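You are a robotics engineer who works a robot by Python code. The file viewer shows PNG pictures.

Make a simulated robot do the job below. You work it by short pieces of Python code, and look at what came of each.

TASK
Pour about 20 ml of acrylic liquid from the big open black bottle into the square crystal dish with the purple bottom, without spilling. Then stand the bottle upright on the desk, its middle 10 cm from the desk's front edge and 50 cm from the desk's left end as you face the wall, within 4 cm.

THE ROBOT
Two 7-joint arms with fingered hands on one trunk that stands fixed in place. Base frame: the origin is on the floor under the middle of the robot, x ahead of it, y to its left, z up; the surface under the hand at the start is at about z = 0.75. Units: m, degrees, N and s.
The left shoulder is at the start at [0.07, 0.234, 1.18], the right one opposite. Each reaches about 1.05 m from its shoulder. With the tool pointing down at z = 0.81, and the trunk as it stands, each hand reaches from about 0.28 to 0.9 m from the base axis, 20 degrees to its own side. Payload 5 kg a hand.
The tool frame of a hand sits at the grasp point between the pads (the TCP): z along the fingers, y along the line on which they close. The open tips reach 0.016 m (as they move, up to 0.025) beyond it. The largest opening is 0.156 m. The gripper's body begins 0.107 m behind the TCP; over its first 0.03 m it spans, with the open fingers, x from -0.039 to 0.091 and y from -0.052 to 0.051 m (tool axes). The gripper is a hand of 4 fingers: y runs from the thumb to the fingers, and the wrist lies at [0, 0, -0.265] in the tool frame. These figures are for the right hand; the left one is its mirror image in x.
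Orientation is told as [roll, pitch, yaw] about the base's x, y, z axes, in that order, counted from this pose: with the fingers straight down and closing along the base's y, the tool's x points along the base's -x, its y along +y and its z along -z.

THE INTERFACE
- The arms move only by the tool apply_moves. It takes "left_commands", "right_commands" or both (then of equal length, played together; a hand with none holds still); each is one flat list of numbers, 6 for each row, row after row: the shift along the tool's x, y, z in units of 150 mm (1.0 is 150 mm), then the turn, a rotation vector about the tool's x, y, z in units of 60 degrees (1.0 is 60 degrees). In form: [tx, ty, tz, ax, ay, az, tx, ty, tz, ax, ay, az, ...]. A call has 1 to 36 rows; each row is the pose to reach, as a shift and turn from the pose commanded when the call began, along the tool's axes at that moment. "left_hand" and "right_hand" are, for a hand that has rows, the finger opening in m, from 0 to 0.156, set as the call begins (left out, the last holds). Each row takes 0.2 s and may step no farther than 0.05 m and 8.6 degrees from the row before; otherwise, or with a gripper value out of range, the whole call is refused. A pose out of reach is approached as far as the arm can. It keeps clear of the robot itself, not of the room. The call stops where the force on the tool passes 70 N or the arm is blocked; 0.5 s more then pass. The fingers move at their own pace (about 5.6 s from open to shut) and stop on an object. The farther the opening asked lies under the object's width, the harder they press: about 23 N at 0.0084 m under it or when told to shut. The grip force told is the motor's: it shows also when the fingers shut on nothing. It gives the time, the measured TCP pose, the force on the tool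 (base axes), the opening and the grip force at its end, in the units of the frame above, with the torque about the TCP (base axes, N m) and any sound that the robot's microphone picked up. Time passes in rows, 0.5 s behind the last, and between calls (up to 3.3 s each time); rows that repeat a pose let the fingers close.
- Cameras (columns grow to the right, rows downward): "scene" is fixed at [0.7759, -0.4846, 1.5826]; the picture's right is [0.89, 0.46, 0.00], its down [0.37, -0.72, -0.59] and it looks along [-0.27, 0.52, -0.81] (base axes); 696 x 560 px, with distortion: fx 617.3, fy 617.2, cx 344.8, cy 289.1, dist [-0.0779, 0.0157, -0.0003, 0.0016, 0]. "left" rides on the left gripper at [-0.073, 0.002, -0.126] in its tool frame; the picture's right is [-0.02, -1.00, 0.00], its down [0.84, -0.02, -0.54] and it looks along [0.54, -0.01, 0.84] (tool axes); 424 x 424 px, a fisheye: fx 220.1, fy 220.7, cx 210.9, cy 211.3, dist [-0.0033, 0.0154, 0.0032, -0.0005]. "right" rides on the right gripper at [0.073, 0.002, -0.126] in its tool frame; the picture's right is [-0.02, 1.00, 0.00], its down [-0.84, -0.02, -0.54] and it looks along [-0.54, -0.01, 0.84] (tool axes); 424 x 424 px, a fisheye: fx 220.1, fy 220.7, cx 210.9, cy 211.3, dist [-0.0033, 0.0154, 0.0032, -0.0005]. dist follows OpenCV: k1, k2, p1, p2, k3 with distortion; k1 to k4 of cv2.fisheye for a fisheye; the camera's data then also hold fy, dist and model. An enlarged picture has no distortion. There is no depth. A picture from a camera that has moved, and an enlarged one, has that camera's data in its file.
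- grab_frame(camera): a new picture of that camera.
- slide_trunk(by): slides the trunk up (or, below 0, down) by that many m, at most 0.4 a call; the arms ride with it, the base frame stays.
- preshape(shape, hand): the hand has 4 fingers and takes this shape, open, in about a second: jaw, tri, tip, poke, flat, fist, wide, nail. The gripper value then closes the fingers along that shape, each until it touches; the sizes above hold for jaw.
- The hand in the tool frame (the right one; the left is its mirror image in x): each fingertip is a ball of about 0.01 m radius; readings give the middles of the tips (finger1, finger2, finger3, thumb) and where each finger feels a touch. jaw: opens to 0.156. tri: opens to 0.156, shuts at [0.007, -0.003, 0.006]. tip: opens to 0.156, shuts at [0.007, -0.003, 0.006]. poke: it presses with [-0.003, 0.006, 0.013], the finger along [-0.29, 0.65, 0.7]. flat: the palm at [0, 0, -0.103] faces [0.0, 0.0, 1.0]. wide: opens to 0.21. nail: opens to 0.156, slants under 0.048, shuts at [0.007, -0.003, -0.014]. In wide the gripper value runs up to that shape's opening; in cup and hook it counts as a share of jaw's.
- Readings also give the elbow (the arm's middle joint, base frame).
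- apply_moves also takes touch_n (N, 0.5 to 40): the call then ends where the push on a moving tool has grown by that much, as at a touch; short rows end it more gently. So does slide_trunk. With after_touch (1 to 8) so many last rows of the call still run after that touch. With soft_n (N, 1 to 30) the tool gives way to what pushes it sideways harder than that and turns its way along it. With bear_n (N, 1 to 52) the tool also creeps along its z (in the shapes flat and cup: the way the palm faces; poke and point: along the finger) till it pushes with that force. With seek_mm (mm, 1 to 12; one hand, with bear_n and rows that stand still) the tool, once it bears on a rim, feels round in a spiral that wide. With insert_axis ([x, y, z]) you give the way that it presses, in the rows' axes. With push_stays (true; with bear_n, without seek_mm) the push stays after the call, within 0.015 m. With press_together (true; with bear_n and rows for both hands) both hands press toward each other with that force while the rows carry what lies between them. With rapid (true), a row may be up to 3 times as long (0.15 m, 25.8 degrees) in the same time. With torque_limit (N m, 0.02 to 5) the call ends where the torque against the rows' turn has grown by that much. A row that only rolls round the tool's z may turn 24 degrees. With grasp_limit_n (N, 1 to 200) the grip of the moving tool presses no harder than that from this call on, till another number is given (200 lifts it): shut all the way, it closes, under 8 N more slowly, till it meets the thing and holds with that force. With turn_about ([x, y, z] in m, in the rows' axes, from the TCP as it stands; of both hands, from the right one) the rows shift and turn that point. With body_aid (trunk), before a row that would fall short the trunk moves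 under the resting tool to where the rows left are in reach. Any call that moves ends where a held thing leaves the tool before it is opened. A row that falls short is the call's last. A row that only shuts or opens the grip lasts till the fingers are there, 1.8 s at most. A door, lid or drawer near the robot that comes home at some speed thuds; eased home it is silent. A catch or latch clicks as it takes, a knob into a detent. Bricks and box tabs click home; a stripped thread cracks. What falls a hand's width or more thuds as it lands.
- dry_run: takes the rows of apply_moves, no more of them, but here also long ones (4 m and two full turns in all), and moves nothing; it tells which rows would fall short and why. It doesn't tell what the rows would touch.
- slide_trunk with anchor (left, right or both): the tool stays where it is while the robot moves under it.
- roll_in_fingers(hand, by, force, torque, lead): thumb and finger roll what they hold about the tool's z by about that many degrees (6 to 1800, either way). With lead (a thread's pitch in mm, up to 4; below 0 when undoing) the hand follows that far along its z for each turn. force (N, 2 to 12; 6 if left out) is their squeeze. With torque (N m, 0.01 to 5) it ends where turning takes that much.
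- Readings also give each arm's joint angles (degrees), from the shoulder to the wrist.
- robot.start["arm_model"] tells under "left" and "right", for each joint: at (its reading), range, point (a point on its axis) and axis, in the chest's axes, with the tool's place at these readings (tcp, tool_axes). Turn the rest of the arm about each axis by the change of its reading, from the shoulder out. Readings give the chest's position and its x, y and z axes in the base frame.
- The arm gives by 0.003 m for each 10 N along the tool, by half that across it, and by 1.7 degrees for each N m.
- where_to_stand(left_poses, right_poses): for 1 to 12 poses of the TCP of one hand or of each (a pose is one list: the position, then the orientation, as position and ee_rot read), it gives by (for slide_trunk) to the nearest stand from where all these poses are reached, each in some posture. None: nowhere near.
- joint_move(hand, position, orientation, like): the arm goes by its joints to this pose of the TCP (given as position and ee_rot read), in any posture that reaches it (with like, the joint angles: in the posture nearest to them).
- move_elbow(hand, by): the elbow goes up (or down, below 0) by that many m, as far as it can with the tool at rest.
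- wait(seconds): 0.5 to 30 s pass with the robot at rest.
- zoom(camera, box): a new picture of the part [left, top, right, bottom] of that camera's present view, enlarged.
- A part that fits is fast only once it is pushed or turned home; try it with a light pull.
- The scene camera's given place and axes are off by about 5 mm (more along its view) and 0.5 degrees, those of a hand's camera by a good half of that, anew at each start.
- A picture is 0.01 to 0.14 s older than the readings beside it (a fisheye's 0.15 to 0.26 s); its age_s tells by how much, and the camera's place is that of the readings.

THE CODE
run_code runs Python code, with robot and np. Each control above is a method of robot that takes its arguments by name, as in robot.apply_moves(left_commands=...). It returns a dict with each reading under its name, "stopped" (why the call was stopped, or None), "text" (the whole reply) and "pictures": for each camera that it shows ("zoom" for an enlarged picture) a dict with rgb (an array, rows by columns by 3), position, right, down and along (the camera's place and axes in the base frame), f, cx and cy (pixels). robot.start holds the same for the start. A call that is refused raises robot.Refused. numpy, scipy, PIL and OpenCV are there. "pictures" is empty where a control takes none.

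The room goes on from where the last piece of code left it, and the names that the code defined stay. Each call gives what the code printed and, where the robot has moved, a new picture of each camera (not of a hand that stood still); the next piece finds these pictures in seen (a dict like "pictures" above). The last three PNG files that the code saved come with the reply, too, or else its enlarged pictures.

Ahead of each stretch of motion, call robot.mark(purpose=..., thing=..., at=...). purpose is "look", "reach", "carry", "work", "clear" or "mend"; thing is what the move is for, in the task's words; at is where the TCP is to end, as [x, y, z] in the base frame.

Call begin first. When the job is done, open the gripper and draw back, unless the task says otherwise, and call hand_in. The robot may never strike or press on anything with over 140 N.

Request:
begin()

```text
The code runs in /workdir/runs/start0.
clock: 0.0
left_position: [0.68, 0.148, 1.0699]
left_ee_rot: [0.0, 0.0, 0.0]
left_force: [-0.6, -0.3, -1.1]
left_ft_torque: [0.01, 0.01, 0.03]
left_opening: 0.1558
left_grasp_force: 0.1
left_shape: jaw
left_fingertips: [[-0.0223, 0.0879, 0.0056], [0.0214, 0.088, 0.0061], [0.0217, -0.0879, 0.0059], [-0.0223, -0.0884, 0.0062]]
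left_joint angles: [90.1, 34.7, -68.8, 71.6, -96.9, 110.2, -54.3]
left_elbow: [0.3785, 0.409, 1.1924]
right_position: [0.5552, -0.3544, 1.1178]
right_ee_rot: [0.0, 0.0, -0.1]
right_force: [-0.1, 0.2, -0.1]
right_ft_torque: [-0.02, -0.03, -0.03]
right_opening: 0.1558
right_grasp_force: 0.1
right_shape: jaw
right_fingertips: [[0.0218, 0.0864, 0.0057], [-0.0221, 0.0872, 0.0054], [-0.0218, -0.0866, 0.0059], [0.0219, -0.0875, 0.0049]]
right_joint angles: [93.0, 68.6, -67.5, 93.3, -87.2, 115.2, 115.5]
right_elbow: [0.2256, -0.5487, 1.2008]
trunk travel left (down, up): [-0.566, 0.374]
chest position: [-0.0006, -0.0007, 1.1805]
chest axes: [[1.0, -0.0002, -0.0002], [0.0002, 1.0, 0.0001], [0.0002, -0.0001, 1.0]]
at 0 s; pictures: scene, right, left
```

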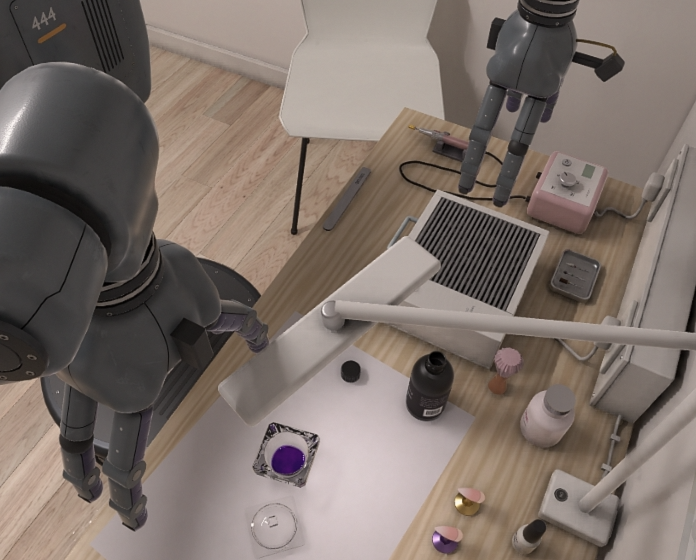

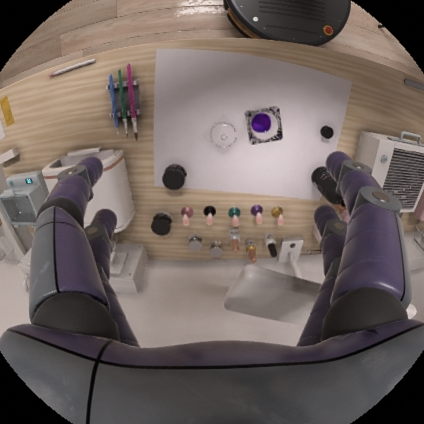

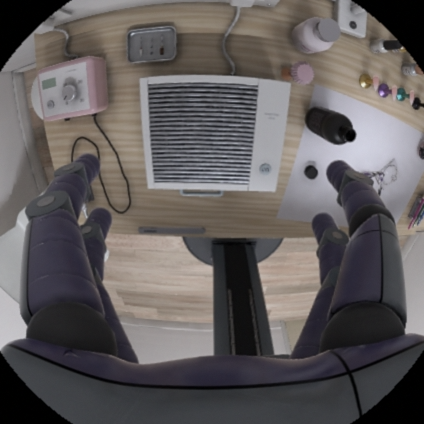

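```python
import numpy as np, cv2
from PIL import Image
S=robot.start
print(S.keys())
for k,p in S['pictures'].items():
    print(k,{a:(b if a!='rgb' else b.shape) for a,b in p.items()})
print(S['arm_model'])
for k,p in S['pictures'].items():
    im=Image.fromarray(p['rgb']); im=im.resize((im.width*2,im.height*2),Image.LANCZOS) if k=='scene' else im.resize((im.width*3,im.height*3),Image.LANCZOS)
    im.save(f'{k}0.png')
```

```text
dict_keys(['stopped', 'text', 'clock', 'left_position', 'left_ee_rot', 'left_force', 'left_ft_torque', 'left_opening', 'left_grasp_force', 'left_shape', 'left_fingertips', 'left_joint angles', 'left_elbow', 'right_position', 'right_ee_rot', 'right_force', 'right_ft_torque', 'right_opening', 'right_grasp_force', 'right_shape', 'right_fingertips', 'right_joint angles', 'right_elbow', 'trunk travel left (down, up)', 'chest position', 'chest axes', 'pictures', 'arm_model'])
scene {'position': array([ 0.7759, -0.4846,  1.5826]), 'right': array([0.8866, 0.4626, 0.    ]), 'down': array([ 0.3736, -0.7161, -0.5895]), 'along': array([-0.2727,  0.5227, -0.8077]), 'f': 617.3, 'cx': 344.8, 'cy': 289.1, 'fy': 617.2, 'dist': array([-0.0779,  0.0157, -0.0003,  0.0016,  0.    ]), 'model': 'radial', 'age_s': 0.092, 'rgb': (560, 696, 3)}
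right {'position': array([ 0.4803, -0.3523,  1.2423]), 'right': array([ 0.0245,  0.9997, -0.0015]), 'down': array([ 0.8387, -0.0198,  0.5442]), 'along': array([ 0.544 , -0.0146, -0.8389]), 'f': 220.1, 'cx': 210.9, 'cy': 211.3, 'fy': 220.7, 'dist': array([-0.0033,  0.0154,  0.0032, -0.0005]), 'model': 'fisheye', 'age_s': 0.238, 'rgb': (424, 424, 3)}
left {'position': array([0.7535, 0.1487, 1.1962]), 'right': array([ 2.330e-02, -9.997e-01,  4.000e-04]), 'down': array([-0.8382, -0.0193,  0.545 ]), 'along': array([-0.5449, -0.013 , -0.8384]), 'f': 220.1, 'cx': 210.9, 'cy': 211.3, 'fy': 220.7, 'dist': array([-0.0033,  0.0154,  0.0032, -0.0005]), 'model': 'fisheye', 'age_s': 0.212, 'rgb': (424, 424, 3)}
{'left': {'at': [90.14, 34.75, -68.78, 71.63, -96.89, 110.2, -54.34], 'range': [[-66.0, 170.0], [-23.0, 147.0], [-147.0, 147.0], [2.0, 144.0], [-164.0, 164.0], [-115.0, 115.0], [-172.0, 172.0]], 'point': [[0.0698, 0.1571, 0.0001], [0.0698, 0.2337, 0.0001], [0.1564, 0.2938, 0.0003], [0.3759, 0.4088, 0.0127], [0.4991, 0.3605, 0.0557], [0.6787, 0.1482, 0.155], [0.6787, 0.1481, 0.1]], 'axis': [[0.0, -1.0, 0.0001], [-0.0025, 0.0001, 1.0], [-0.8217, -0.57, -0.002], [0.2087, -0.2975, -0.9316], [-0.7623, 0.5472, -0.3455], [0.5831, 0.8124, 0.0], [-0.0001, 0.0001, 1.0]], 'slides': [False, False, False, False, False, False, False], 'tcp': [0.6787, 0.1481, -0.1096], 'tool_axes': [[-1.0, 0.0002, -0.0001], [0.0002, 1.0, -0.0001], [0.0001, -0.0001, -1.0]]}, 'right': {'at': [93.02, 68.6, -67.53, 93.29, -87.22, 115.16, 115.55], 'range': [[-66.0, 170.0], [-23.0, 147.0], [-147.0, 147.0], [2.0, 144.0], [-164.0, 164.0], [-115.0, 115.0], [-172.0, 172.0]], 'point': [[0.0698, -0.1569, 0.0001], [0.0698, -0.2335, 0.0001], [0.1082, -0.3316, 0.0022], [0.2254, -0.5496, 0.0209], [0.3493, -0.5267, 0.0799], [0.5548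, -0.3534, 0.2021], [0.5548, -0.3534, 0.1471]], 'axis': [[0.0, -1.0, 0.0001], [0.0529, -0.0001, -0.9986], [0.3643, -0.9311, 0.0194], [-0.4042, -0.1393, 0.904], [0.8167, 0.3901, 0.4253], [-0.431, 0.9024, 0.0], [0.0001, 0.0, -1.0]], 'slides': [False, False, False, False, False, False, False], 'tcp': [0.5548, -0.3534, -0.0625], 'tool_axes': [[-1.0, 0.0004, -0.0001], [0.0004, 1.0, 0.0], [0.0001, 0.0, -1.0]]}}
at 0 s; pictures: scene0.png, right0.png, left0.png
```

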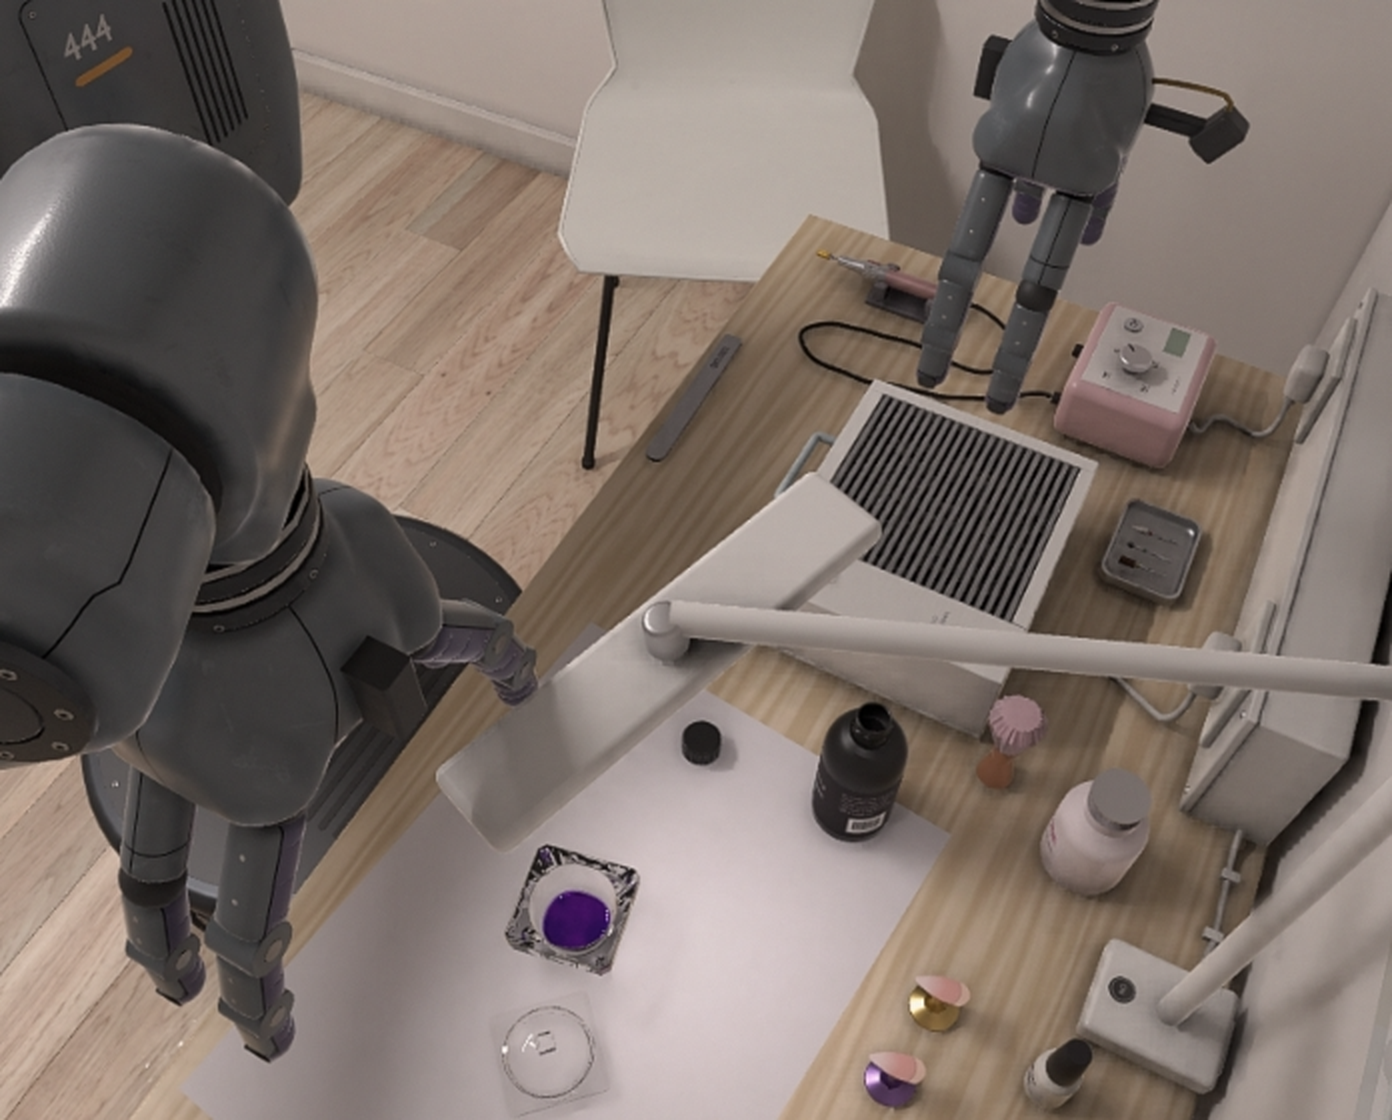

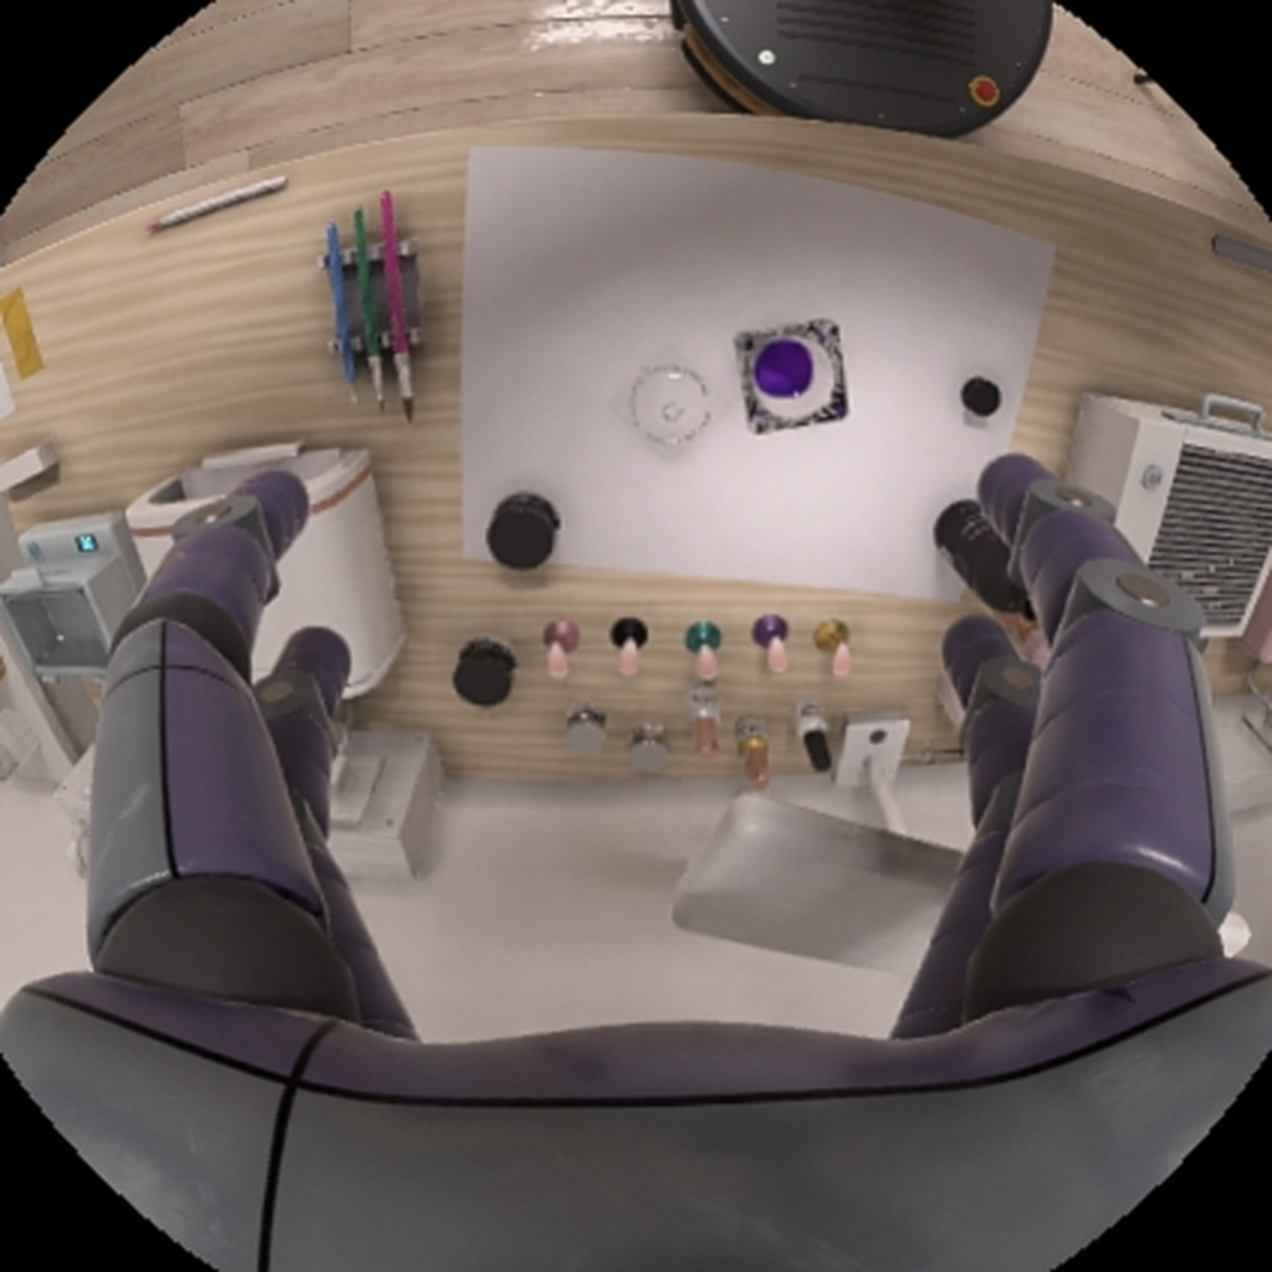

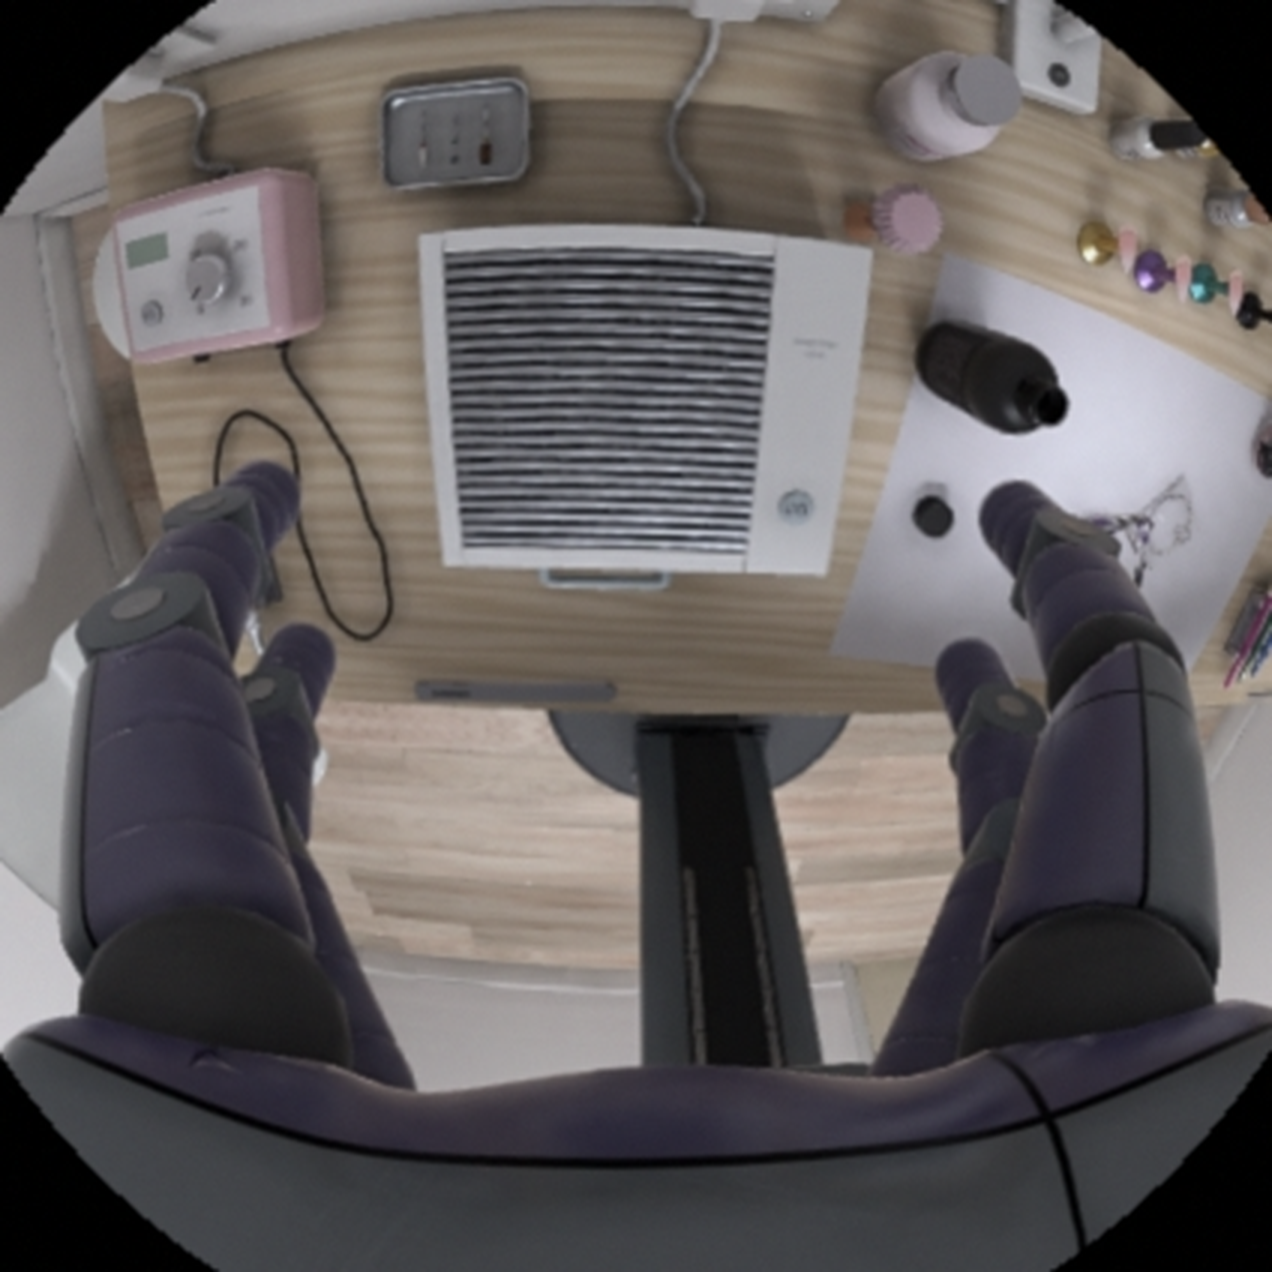

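```python
from scipy.spatial.transform import Rotation as Rot
def ray(p,u,v):
    K=np.array([[p['f'],0,p['cx']],[0,p.get('fy',p['f']),p['cy']],[0,0,1.]])
    pt=np.array([[[u,v]]],float)
    m=p.get('model')
    if m=='fisheye': n=cv2.fisheye.undistortPoints(pt,K,np.array(p['dist']))[0,0]
    elif m=='radial': n=cv2.undistortPoints(pt,K,np.array(p['dist']))[0,0]
    else: n=np.array([(u-p['cx'])/p['f'],(v-p['cy'])/p.get('fy',p['f'])])
    d=n[0]*np.array(p['right'])+n[1]*np.array(p['down'])+np.array(p['along'])
    return np.array(p['position']),d/np.linalg.norm(d)
def onz(p,u,v,z):
    o,d=ray(p,u,v); return o+d*(z-o[2])/d[2]
def tri(*rs):
    A=np.zeros((3,3));b=np.zeros(3)
    for o,d in rs:
        M=np.eye(3)-np.outer(d,d);A+=M;b+=M@o
    x=np.linalg.solve(A,b)
    return x,[float(np.linalg.norm(np.cross(x-o,d))) for o,d in rs]
def proj(p,X):
    X=np.atleast_2d(X)-np.array(p['position'])
    c=np.stack([X@np.array(p['right']),X@np.array(p['down']),X@np.array(p['along'])],1)
    K=np.array([[p['f'],0,p['cx']],[0,p.get('fy',p['f']),p['cy']],[0,0,1.]])
    m=p.get('model')
    if m=='fisheye':
        r=np.hypot(c[:,0],c[:,1]); th=np.arctan2(r,c[:,2]); k=p['dist']
        td=th*(1+k[0]*th**2+k[1]*th**4+k[2]*th**6+k[3]*th**8)
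        return np.stack([K[0,0]*td*c[:,0]/r+K[0,2],K[1,1]*td*c[:,1]/r+K[1,2]],1)
    return cv2.projectPoints(c,np.zeros(3),np.zeros(3),K,np.array(p['dist']) if m=='radial' else np.zeros(5))[0][:,0]
np.set_printoptions(precision=4,suppress=True)
P0=S['pictures']
def zoom(cam,box,name=None):
    r=robot.zoom(camera=cam,box=box); p=r['pictures']['zoom']
    if name: Image.fromarray(p['rgb']).save(name+'.png')
    return p
zb=zoom('scene',[375,330,485,440],'zb')
zd=zoom('scene',[235,405,340,510],'zd')
zbl=zoom('left',[290,85,370,165],'zbl')
print({a:(b if a!='rgb' else b.shape) for a,b in zb.items()})
print({a:(b if a!='rgb' else b.shape) for a,b in zbl.items()})
```

```text
{'position': array([ 0.7759, -0.4846,  1.5826]), 'right': array([0.8866, 0.4626, 0.    ]), 'down': array([ 0.3736, -0.7161, -0.5895]), 'along': array([-0.2727,  0.5227, -0.8077]), 'f': 3118.3, 'cx': -85.0, 'cy': -207.1, 'age_s': 0.092, 'rgb': (562, 696, 3)}
{'position': array([0.7535, 0.1487, 1.1962]), 'right': array([ 0.0233, -0.9997,  0.0004]), 'down': array([-0.8382, -0.0193,  0.545 ]), 'along': array([-0.5449, -0.013 , -0.8384]), 'f': 669.4, 'cx': -255.7, 'cy': 555.3, 'age_s': 0.212, 'rgb': (424, 424, 3)}
at 0 s; pictures: zb.png, zd.png, zbl.png
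```

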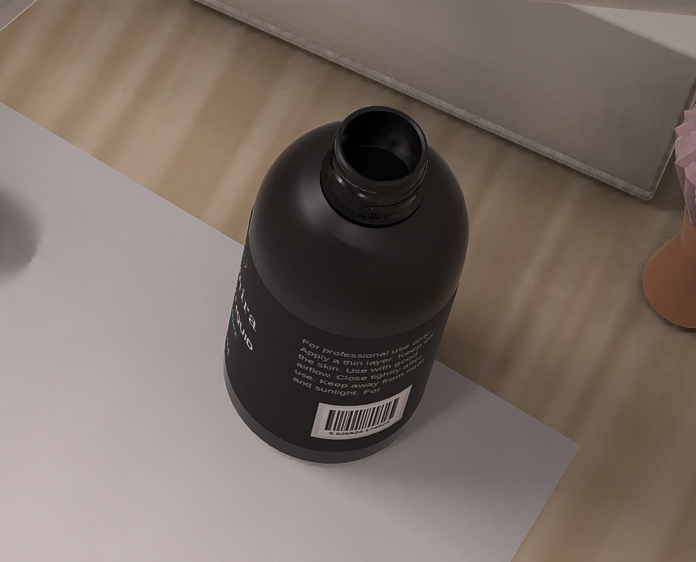

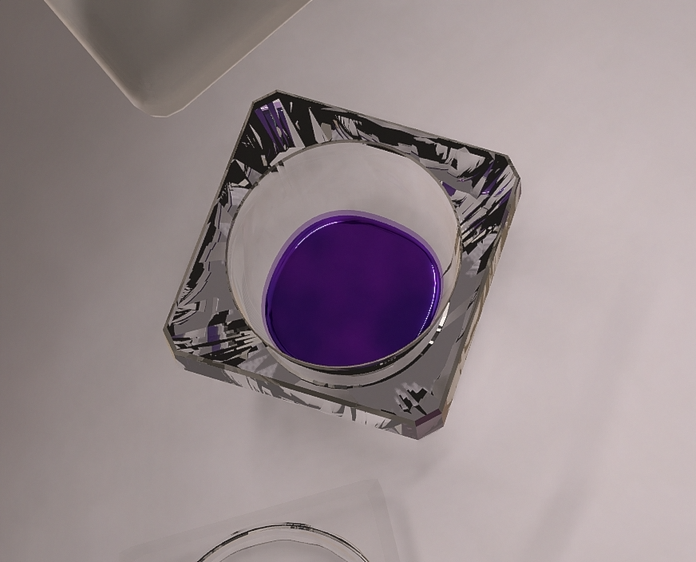

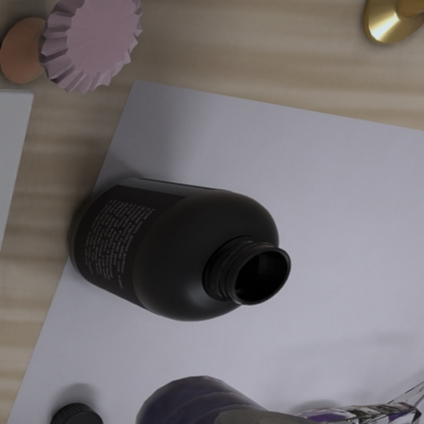

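```python
zdr=zoom('right',[235,95,295,155],'zdr')
zbr=zoom('right',[295,150,365,220],'zbr')
zm=zoom('scene',[415,340,457,382],'zm')
for n,p in (('zdr',zdr),('zbr',zbr)):
    Image.fromarray(p['rgb']).resize((848,848),Image.LANCZOS).save(n+'.png')
g=(255*(zm['rgb']/255.)**0.5).astype(np.uint8);Image.fromarray(g).save('zm.png')
print('mouth',tri(ray(zb,380.5,145),ray(zbl,262,276)))
print('matcorner',tri(ray(zb,578,445),ray(zbl,135,80),ray(P0['right'],957/3,600/3)))
print('matcorner2',tri(ray(P0['scene'],593/2,624/2),ray(P0['left'],831/3,654/3),ray(P0['right'],1055/3,246/3)))
print('cap',tri(ray(P0['scene'],701/2,738/2),ray(P0['left'],934/3,518/3),ray(P0['right'],983/3,397/3)))
```

```text
mouth (array([ 0.6998, -0.0779,  0.8861]), [0.002105462309981453, 0.0021054623099814444])
matcorner (array([ 0.7719, -0.0612,  0.751 ]), [0.0025738275260754778, 0.005102632074076912, 0.004818281663458513])
matcorner2 (array([ 0.447 , -0.0244,  0.7539]), [0.0011188989744203885, 0.002762447912708415, 0.0038621022632055898])
cap (array([ 0.5774, -0.0819,  0.7642]), [0.0017530888643100997, 0.004745111109730985, 0.0038400643334591655])
at 0 s; pictures: zdr.png, zbr.png, zm.png
```

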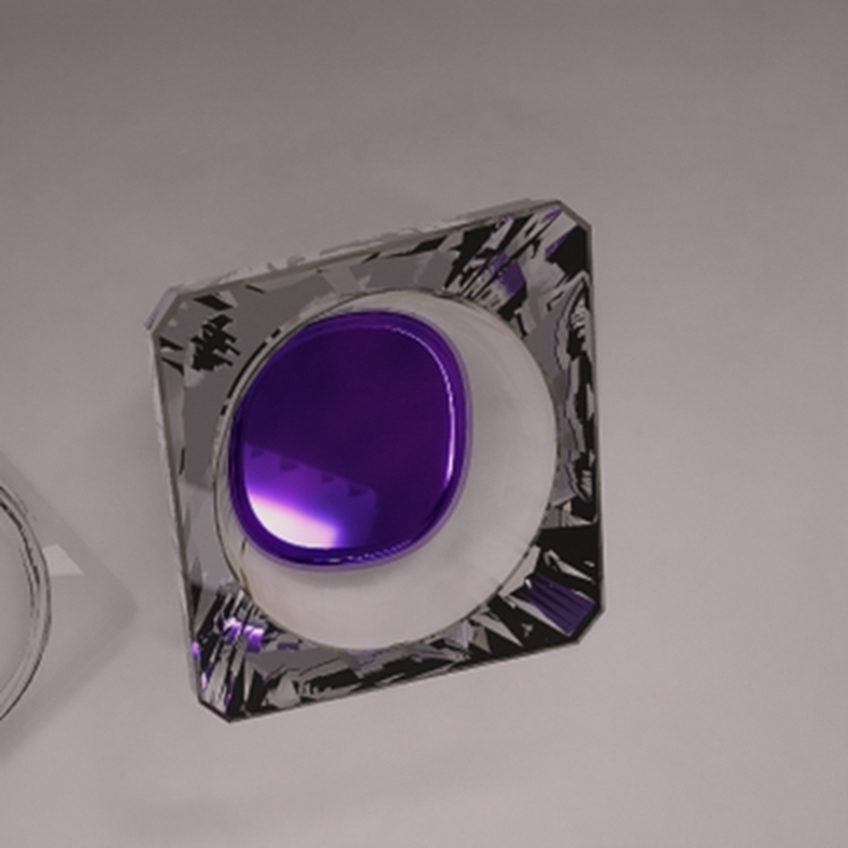

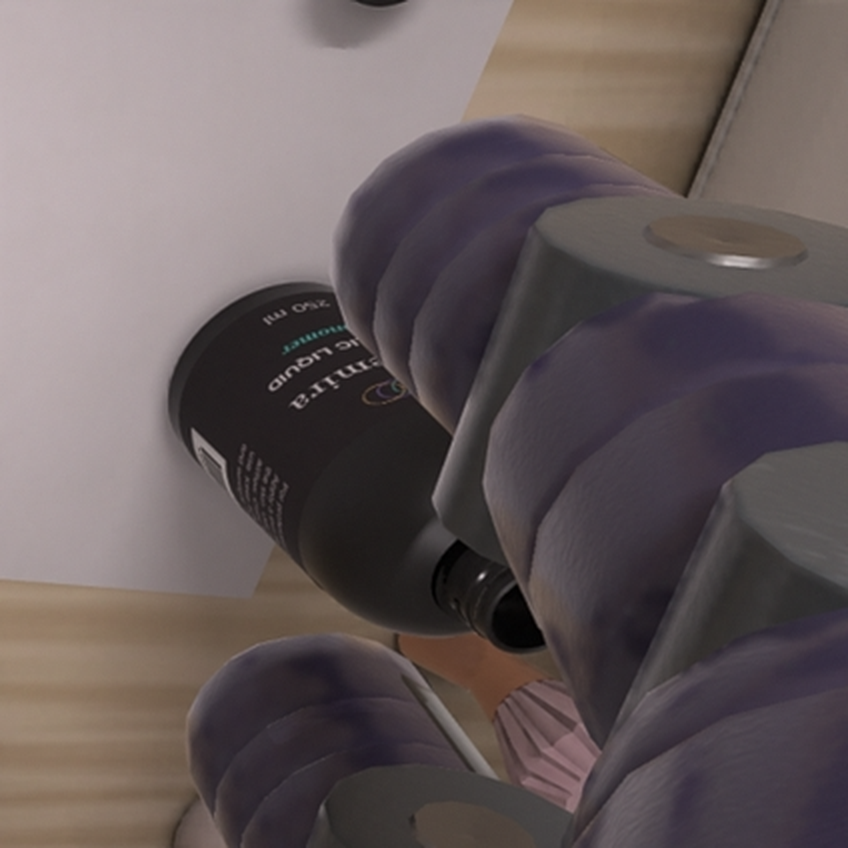

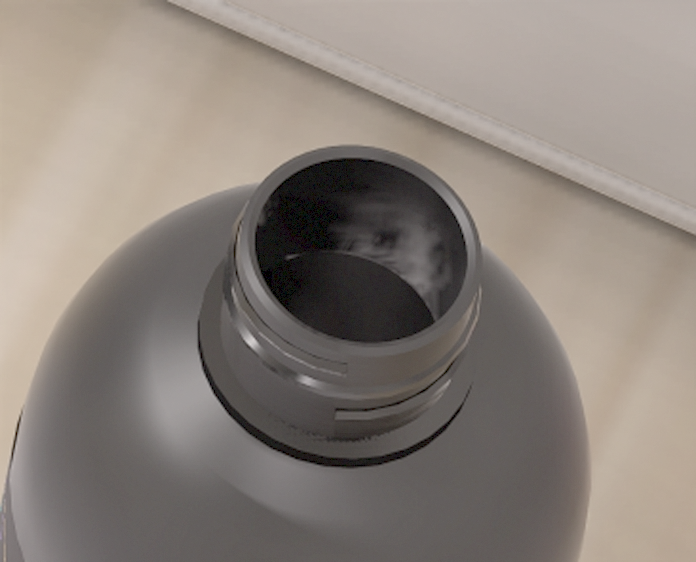

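```python
sc,L,R=P0['scene'],P0['left'],P0['right']
# dish top corners (chamfer ends) scene zoom vs right zoom(848)
pairs=[((277,90),(562,201)),((252,103),(562,201)),((277,90),(593,225)),((508,154),(604,611)),((520,178),(580,643)),((442,410),(229,722)),((415,424),(199,702)),((174,347),(153,329)),((164,326),(184,288))]
for a,b in pairs: print(tri(ray(zd,*a),ray(zdr,b[0]/2,b[1]/2)))
print('desk corner',onz(sc,810/2,214/2,0.75), onz(sc,1285/2,378/2,0.75),onz(sc,525/2,590/2,0.75),onz(sc,160/2,1090/2,0.75))
print('left cam', [onz(L,u/3,v/3,0.75) for u,v in [(103,105),(135,380),(160,495),(340,702),(550,709),(900,714)]])
print('right cam', [onz(R,u/3,v/3,0.75) for u,v in [(10,265),(250,168),(640,113),(950,137),(1260,218),(450,778),(800,778)]])
z1=zoom('scene',[200,220,460,440],'z1')
z2=zoom('scene',[300,90,560,300],'z2')
z3=zoom('right',[200,220,340,340],'z3')
```

```text
(array([ 0.5238, -0.2164,  0.7829]), [0.00032859131007777394, 0.00032859131007767554])
(array([ 0.5226, -0.2223,  0.7917]), [0.0027822478843538357, 0.002782247884353924])
(array([ 0.5264, -0.2162,  0.7914]), [0.002582562175689212, 0.0025825621756893273])
(array([ 0.5889, -0.2041,  0.7922]), [0.0024787785965688543, 0.0024787785965688517])
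(array([ 0.5946, -0.2076,  0.7913]), [0.002881155675215735, 0.0028811556752156666])
(array([ 0.6071, -0.27  ,  0.7917]), [0.0023626491667532094, 0.0023626491667532797])
(array([ 0.6031, -0.2761,  0.7923]), [0.0025103212897122727, 0.002510321289712287])
(array([ 0.5401, -0.288 ,  0.7923]), [0.001779735117304376, 0.001779735117304395])
(array([ 0.5342, -0.2833,  0.7894]), [0.0023627585983741492, 0.002362758598374255])
desk corner [0.3853 0.5431 0.75  ] [0.8939 0.5326 0.75  ] [ 0.3792 -0.0198  0.75  ] [ 0.3788 -0.475   0.75  ]
left cam [array([0.9206, 0.5451, 0.75  ]), array([0.696 , 0.5456, 0.75  ]), array([0.5947, 0.5468, 0.75  ]), array([0.3816, 0.4132, 0.75  ]), array([0.3833, 0.2126, 0.75  ]), array([ 0.3801, -0.1105,  0.75  ])]
right cam [array([ 0.3778, -0.9304,  0.75  ]), array([ 0.3735, -0.6403,  0.75  ]), array([ 0.3766, -0.3455,  0.75  ]), array([ 0.3743, -0.1189,  0.75  ]), array([0.3611, 0.2237, 0.75  ]), array([ 0.9813, -0.5643,  0.75  ]), array([ 0.989 , -0.1845,  0.75  ])]
at 0 s; pictures: z1.png, z2.png, z3.png
```

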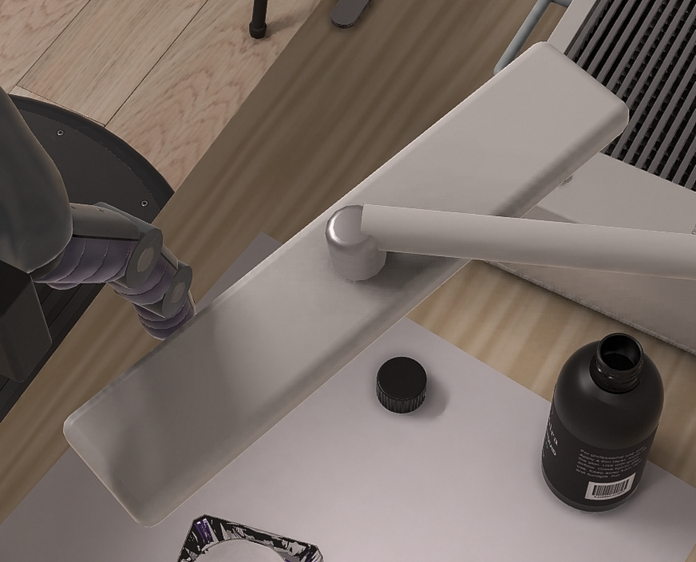

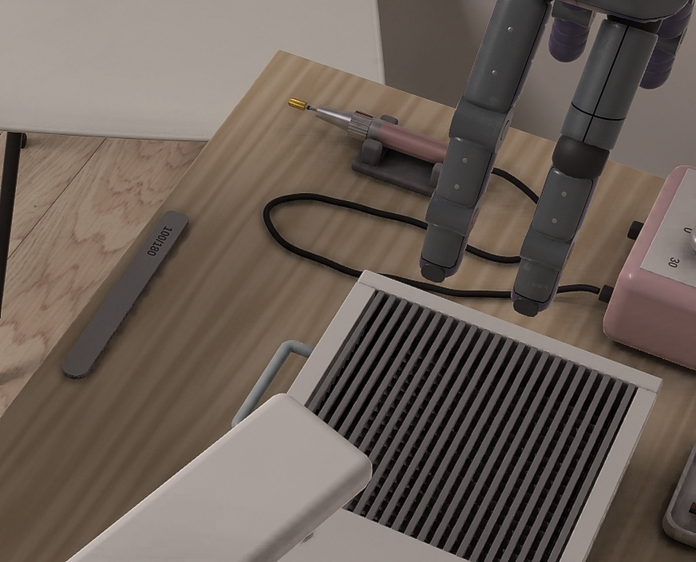

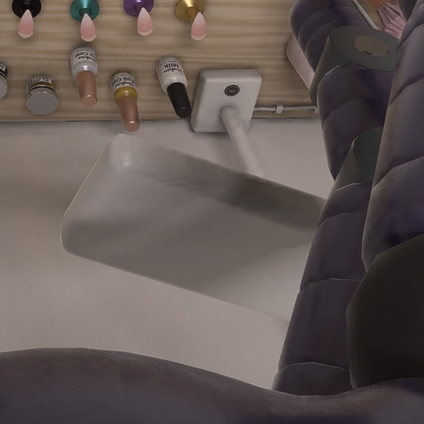

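```python
print('lamp near',tri(ray(z1,66,425),ray(z3,116,155)),tri(ray(z1,68,435),ray(z3,116,137)))
print('lamp far',tri(ray(z1,145,522),ray(z3,64,247)))
for z in (1.15,1.18):
    print([onz(z1,u,v,z) for u,v in [(66,420),(145,522),(545,43),(627,105),(355,265)]])
# dust collector
for a,b in [((877/2,380/2),(443/3,565/3)),((1098/2,463/2),(419/3,236/3)),((1010/2,700/2),(872/3,250/3))]:
    print('dc',tri(ray(sc,*a),ray(L,*b)))
print('dc near top',tri(ray(R,1145/3,410/3),ray(L,826/3,575/3)))
print('dc base',onz(R,1083/3,395/3,.75),onz(sc,980/2,737/2,.75),onz(sc,760/2,650/2,.75))
print('dc handle',tri(ray(sc,820/2,436/2),ray(L,545/3,585/3)), tri(ray(R,1208/3,398/3),ray(L,665/3,586/3)))
print('file',onz(L,416/3,690/3,.75),onz(L,616/3,690/3,.75))
print('brush',tri(ray(sc,1016/2,715/2),ray(L,912/3,220/3)))
print('pinkbottle',tri(ray(sc,1118/2,795/2),ray(L,988/3,90/3)))
print('lid',tri(ray(sc,546/2,1041/2),ray(R,672/3,411/3)))
print('gold nail',tri(ray(sc,942/2,990/2),ray(R,842/3,657/3)))
print('jar',onz(R,523/3,533/3,.79),onz(R,484/3,675/3,.79))
print('brushes',onz(R,387/3,195/3,.77),onz(R,408/3,420/3,.77))
print('uv',onz(R,370/3,455/3,.75),onz(R,130/3,505/3,.80))
```

```text
lamp near (array([ 0.5865, -0.3333,  1.1504]), [0.0009621421431004852, 0.0009621421431005406]) (array([ 0.5863, -0.333 ,  1.1442]), [0.0015840785124284441, 0.0015840785124283372])
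lamp far (array([ 0.6256, -0.3476,  1.151 ]), [0.002307560523703141, 0.002307560523703091])
[array([ 0.5854, -0.3327,  1.15  ]), array([ 0.6252, -0.3497,  1.15  ]), array([ 0.6534, -0.1246,  1.15  ]), array([ 0.6911, -0.1377,  1.15  ]), array([ 0.6375, -0.2417,  1.15  ])]
[array([ 0.5987, -0.3433,  1.18  ]), array([ 0.6356, -0.3591,  1.18  ]), array([ 0.6619, -0.1496,  1.18  ]), array([ 0.6969, -0.1617,  1.18  ]), array([ 0.6471, -0.2585,  1.18  ])]
dc (array([0.5657, 0.2651, 0.8292]), [0.0010311755714957228, 0.001031175571495926])
dc (array([0.7652, 0.2649, 0.8253]), [0.0017279274375318816, 0.0017279274375320793])
dc (array([0.7693, 0.0167, 0.8236]), [0.0027010915282019107, 0.002701091528201615])
dc near top (array([0.5592, 0.0243, 0.836 ]), [0.007507454611767681, 0.007507454611767772])
dc base [0.5645 0.0323 0.75  ] [0.7618 0.0235 0.75  ] [0.5777 0.0171 0.75  ]
dc handle (array([0.5414, 0.202 , 0.808 ]), [0.002092008010747365, 0.002092008010747598]) (array([0.5391, 0.1233, 0.8114]), [0.0026657868526475037, 0.00266578685264757])
file [0.3997 0.3331 0.75  ] [0.4061 0.1547 0.75  ]
brush (array([ 0.7833, -0.0006,  0.8362]), [0.0035434315668379985, 0.0035434315668380245])
pinkbottle (array([ 0.8641, -0.0342,  0.8479]), [0.004224988149324584, 0.004224988149324277])
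lid (array([ 0.5929, -0.3298,  0.7788]), [0.0020046262305037765, 0.0020046262305038805])
gold nail (array([ 0.8049, -0.1817,  0.7841]), [0.003952550962793985, 0.003952550962793995])
jar [ 0.6811 -0.4408  0.79  ] [ 0.813  -0.4902  0.79  ]
brushes [ 0.422  -0.5215  0.77  ] [ 0.5916 -0.5247  0.77  ]
uv [ 0.6222 -0.5695  0.75  ] [ 0.6232 -0.795   0.8   ]
at 0 s; pictures: none, as the robot has not moved
```

```python
def circ(c,r,n=72,a=np.array([1.,0,0]),b=np.array([0,1.,0])):
    t=np.linspace(0,2*np.pi,n);return np.array(c)+r*(np.outer(np.cos(t),a)+np.outer(np.sin(t),b))
def overlay(p,curves,name,s=2,gam=0.7):
    im=(255*(p['rgb']/255.)**gam).astype(np.uint8)
    im=cv2.resize(im,None,fx=s,fy=s,interpolation=cv2.INTER_CUBIC)
    cols=[(255,0,0),(0,255,0),(0,200,255),(255,255,0)]
    for i,c in enumerate(curves):
        q=(proj(p,c)+0.5)*s-0.5
        cv2.polylines(im,[np.round(q*8).astype(np.int32)],False,cols[i%4],1,cv2.LINE_AA,3)
    Image.fromarray(im).save(name+'.png')
prof=[(0.003,0.029),(0.05,0.029),(0.088,0.029),(0.1,0.026),(0.113,0.0145),(0.135,0.012)]
for p,uv,n,s in ((zb,(380.5,145),'o1',2),(zbl,(262,276),'o2',2)):
    m=onz(p,*uv,0.886);print(m)
    overlay(p,[circ([m[0],m[1],0.751+h],r) for h,r in prof],n,s)
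rim=[(350,140),(461,240),(340,370),(227,265),(262,178),(430,170),(428,332),(258,340)]
q=np.array([onz(zd,u,v,0.7915) for u,v in rim])
def fitc(q):
    A=np.c_[2*q[:,:2],np.ones(len(q))];s=np.linalg.lstsq(A,(q[:,:2]**2).sum(1),rcond=None)[0]
    return s[:2],np.sqrt(s[2]+s[0]**2+s[1]**2),np.linalg.norm(q[:,:2]-s[:2],axis=1)
print(fitc(q))
rimr=[(400,288),(557,440),(360,650),(213,490),(275,335),(515,335),(500,595),(255,610)]
print(fitc(np.array([onz(zdr,u/2,v/2,0.7915) for u,v in rimr])))
print('purple',tri(ray(zd,354,297),ray(zdr,348/2,440/2)))
for z in (0.76,0.765):
    print(z,fitc(np.array([onz(zd,u,v,z) for u,v in [(345,215),(440,295),(266,300),(296,232),(420,240),(425,335),(275,345)]])),fitc(np.array([onz(zdr,u/2,v/2,z) for u,v in [(365,311),(467,420),(335,569),(229,460),(275,345),(440,335),(432,530),(255,540)]])))
```

```text
[ 0.6977 -0.0775  0.886 ]
[ 0.7019 -0.0778  0.886 ]
(array([ 0.5649, -0.2489]), np.float64(0.030155370608677914), array([0.0304, 0.0297, 0.0302, 0.0298, 0.03  , 0.0304, 0.0302, 0.0304]))
(array([ 0.5654, -0.244 ]), np.float64(0.03036019868479695), array([0.03  , 0.0302, 0.0298, 0.0299, 0.0315, 0.0298, 0.0313, 0.0303]))
purple (array([ 0.5646, -0.2458,  0.7584]), [0.0023582898641071374, 0.0023582898641070506])
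0.76 (array([ 0.564 , -0.2487]), np.float64(0.022852725288857293), array([0.0223, 0.0232, 0.0224, 0.0234, 0.023 , 0.0224, 0.0232])) (array([ 0.5654, -0.2435]), np.float64(0.022830328190123816), array([0.0226, 0.0219, 0.0224, 0.0223, 0.0232, 0.0234, 0.0236, 0.0232]))
0.765 (array([ 0.5653, -0.2501]), np.float64(0.02271381983488615), array([0.0221, 0.0231, 0.0222, 0.0232, 0.0229, 0.0222, 0.0231])) (array([ 0.5646, -0.2446]), np.float64(0.022593646371861984), array([0.0224, 0.0216, 0.0222, 0.0221, 0.023 , 0.0232, 0.0233, 0.023 ]))
at 0 s; pictures: o1.png, o2.png
```

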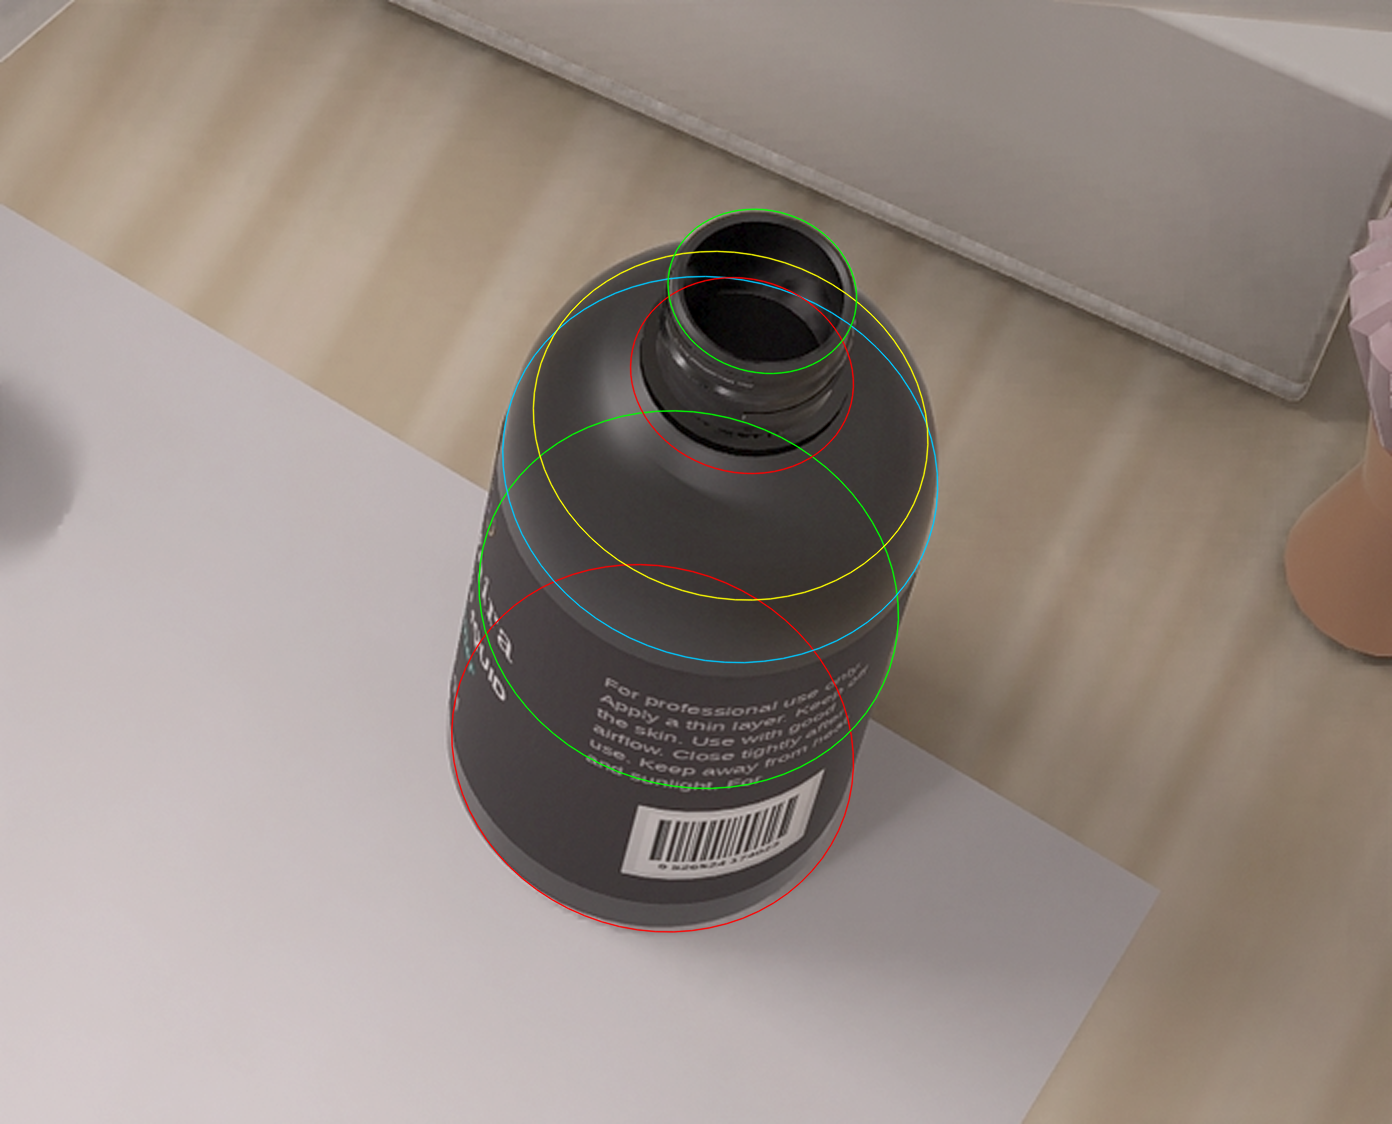

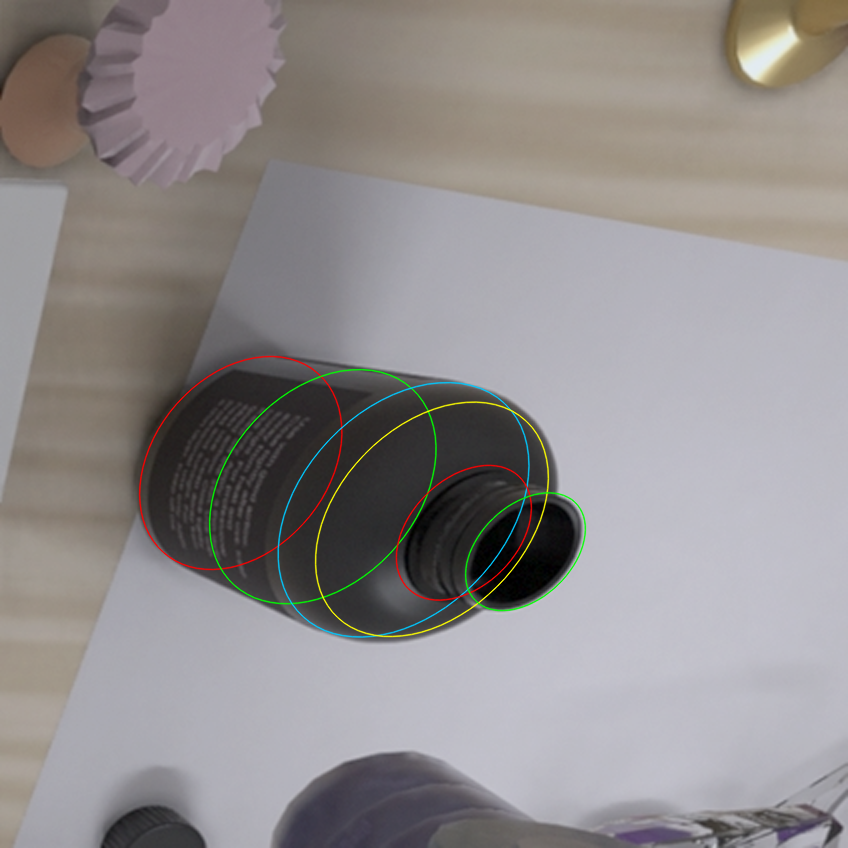

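```python
R0=np.diag([-1.,1,-1])
def Rof(e): return Rot.from_euler('xyz',e,degrees=True).as_matrix()@R0
def eof(Rm): return Rot.from_matrix(Rm@R0.T).as_euler('xyz',degrees=True)
def Rz(a): return Rot.from_euler('z',a,degrees=True).as_matrix()
def Rh(p,psi): return Rz(psi)@Rot.from_euler('y',p-90,degrees=True).as_matrix()@R0
def Rt(th,phi): return Rot.from_rotvec(np.radians(th)*np.array([-np.sin(np.radians(phi)),np.cos(np.radians(phi)),0])).as_matrix()
AM=S['arm_model']['left']; CH=np.array(S['chest position'])
def fk(q):
    Rm=np.eye(3);t=np.zeros(3);pts=[];axs=[]
    for i in range(7):
        p=np.array(AM['point'][i]);a=np.array(AM['axis'][i]);a=a/np.linalg.norm(a)
        pts.append(Rm@p+t+CH);axs.append(Rm@a)
        Ri=Rot.from_rotvec(a*np.radians(q[i]-AM['at'][i])).as_matrix()
        t=t+Rm@(p-Ri@p);Rm=Rm@Ri
    return Rm@np.array(AM['tcp'])+t+CH,Rm@np.array(AM['tool_axes']).T,np.array(pts),np.array(axs)
from scipy.optimize import least_squares
lo,hi=np.array(AM['range']).T
def ik(p,Rm,q0):
    def f(q):
        a,b,_,_=fk(q)
        return np.r_[(a-p)*1000,Rot.from_matrix(b@Rm.T).as_rotvec()*300,(q-q0)*0.02]
    s=least_squares(f,np.clip(q0,lo+.01,hi-.01),bounds=(lo,hi));return s.x,np.linalg.norm(s.fun[:6])
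from scipy.spatial.transform import Slerp
from scipy.interpolate import CubicSpline, PchipInterpolator
def rows(poses,p0,Rm0):
    out=[]
    for p,Rm in poses:
        out+=list(Rm0.T@(p-p0)/0.15)+list(np.degrees(Rot.from_matrix(Rm0.T@Rm).as_rotvec())/60)
    return [float(x) for x in out]
def spline(keys,n,ts=None):
    keys=np.array(keys,float)
    if ts is None: ts=np.linspace(0,1,len(keys))
    f=PchipInterpolator(ts,keys);u=np.arange(1,n+1)/n
    u=0.5*u+0.5*(u*u*(3-2*u))
    return f(u)
def steps(poses,p0,Rm0):
    a=[(p0,Rm0)]+list(poses)
    return max(np.linalg.norm(a[i+1][0]-a[i][0]) for i in range(len(poses))),max(np.degrees(Rot.from_matrix(a[i][1].T@a[i+1][1]).magnitude()) for i in range(len(poses)))
def simu(poses,q,every=3):
    for i,(p,Rm) in enumerate(poses):
        q,e=ik(p,Rm,q)
        if i%every==every-1 or i==len(poses)-1:
            pts=fk(q)[2];print(i,p,'q',q.round(0),'err%.1f'%e,'el',pts[3].round(2),'wr',pts[5].round(3))
    return q
pc=np.array(S['left_position']);Rc=Rof(S['left_ee_rot'])
K=spline([[*pc,90,0],[0.60,0.06,0.99,58,0],[0.565,-0.05,0.90,26,0],[0.60,-0.078,0.84,14,0]],18)
path1=[(k[:3],Rh(k[3],k[4])) for k in K]
print(steps(path1,pc,Rc))
q=simu(path1,np.array(S['left_joint angles']))
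print(robot.dry_run(left_commands=rows(path1+[(np.array([0.71,-0.078,0.808]),Rh(14,0))],pc,Rc))['text'])
```

```text
(np.float64(0.035102764863836594), np.float64(7.589458929773273))
2 [0.6452 0.1187 1.0422] q [  86.   42.  -68.   91. -101.  101.  -44.] err0.0 el [0.35 0.44 1.17] wr [0.592 0.119 1.301]
5 [0.6059 0.0708 0.9994] q [  82.   46.  -71.  113. -116.   92.  -28.] err0.0 el [0.34 0.46 1.16] wr [0.48  0.071 1.232]
8 [ 0.5764 -0.0016  0.9434] q [  78.   38.  -82.  126. -147.   91.   -7.] err0.0 el [0.36 0.42 1.12] wr [ 0.374 -0.002  1.114]
11 [ 0.5654 -0.0549  0.8921] q [  89.   21. -106.  123. -164.   96.   17.] err0.0 el [0.41 0.33 1.16] wr [ 0.324 -0.055  1.   ]
14 [ 0.5793 -0.0734  0.8585] q [  96.    7. -121.  114. -164.   96.   34.] err0.0 el [0.42 0.25 1.2 ] wr [ 0.325 -0.073  0.933]
17 [ 0.6   -0.078  0.84 ] q [  97.    2. -126.  109. -164.   95.   39.] err0.0 el [0.42 0.22 1.2 ] wr [ 0.343 -0.078  0.904]
every row is in reach
left fingertips at the last pose, as now bent (base frame): [[0.72, 0.01, 0.828], [0.709, 0.01, 0.785], [0.709, -0.166, 0.785], [0.72, -0.166, 0.828]]
at 0 s; pictures: scene
```

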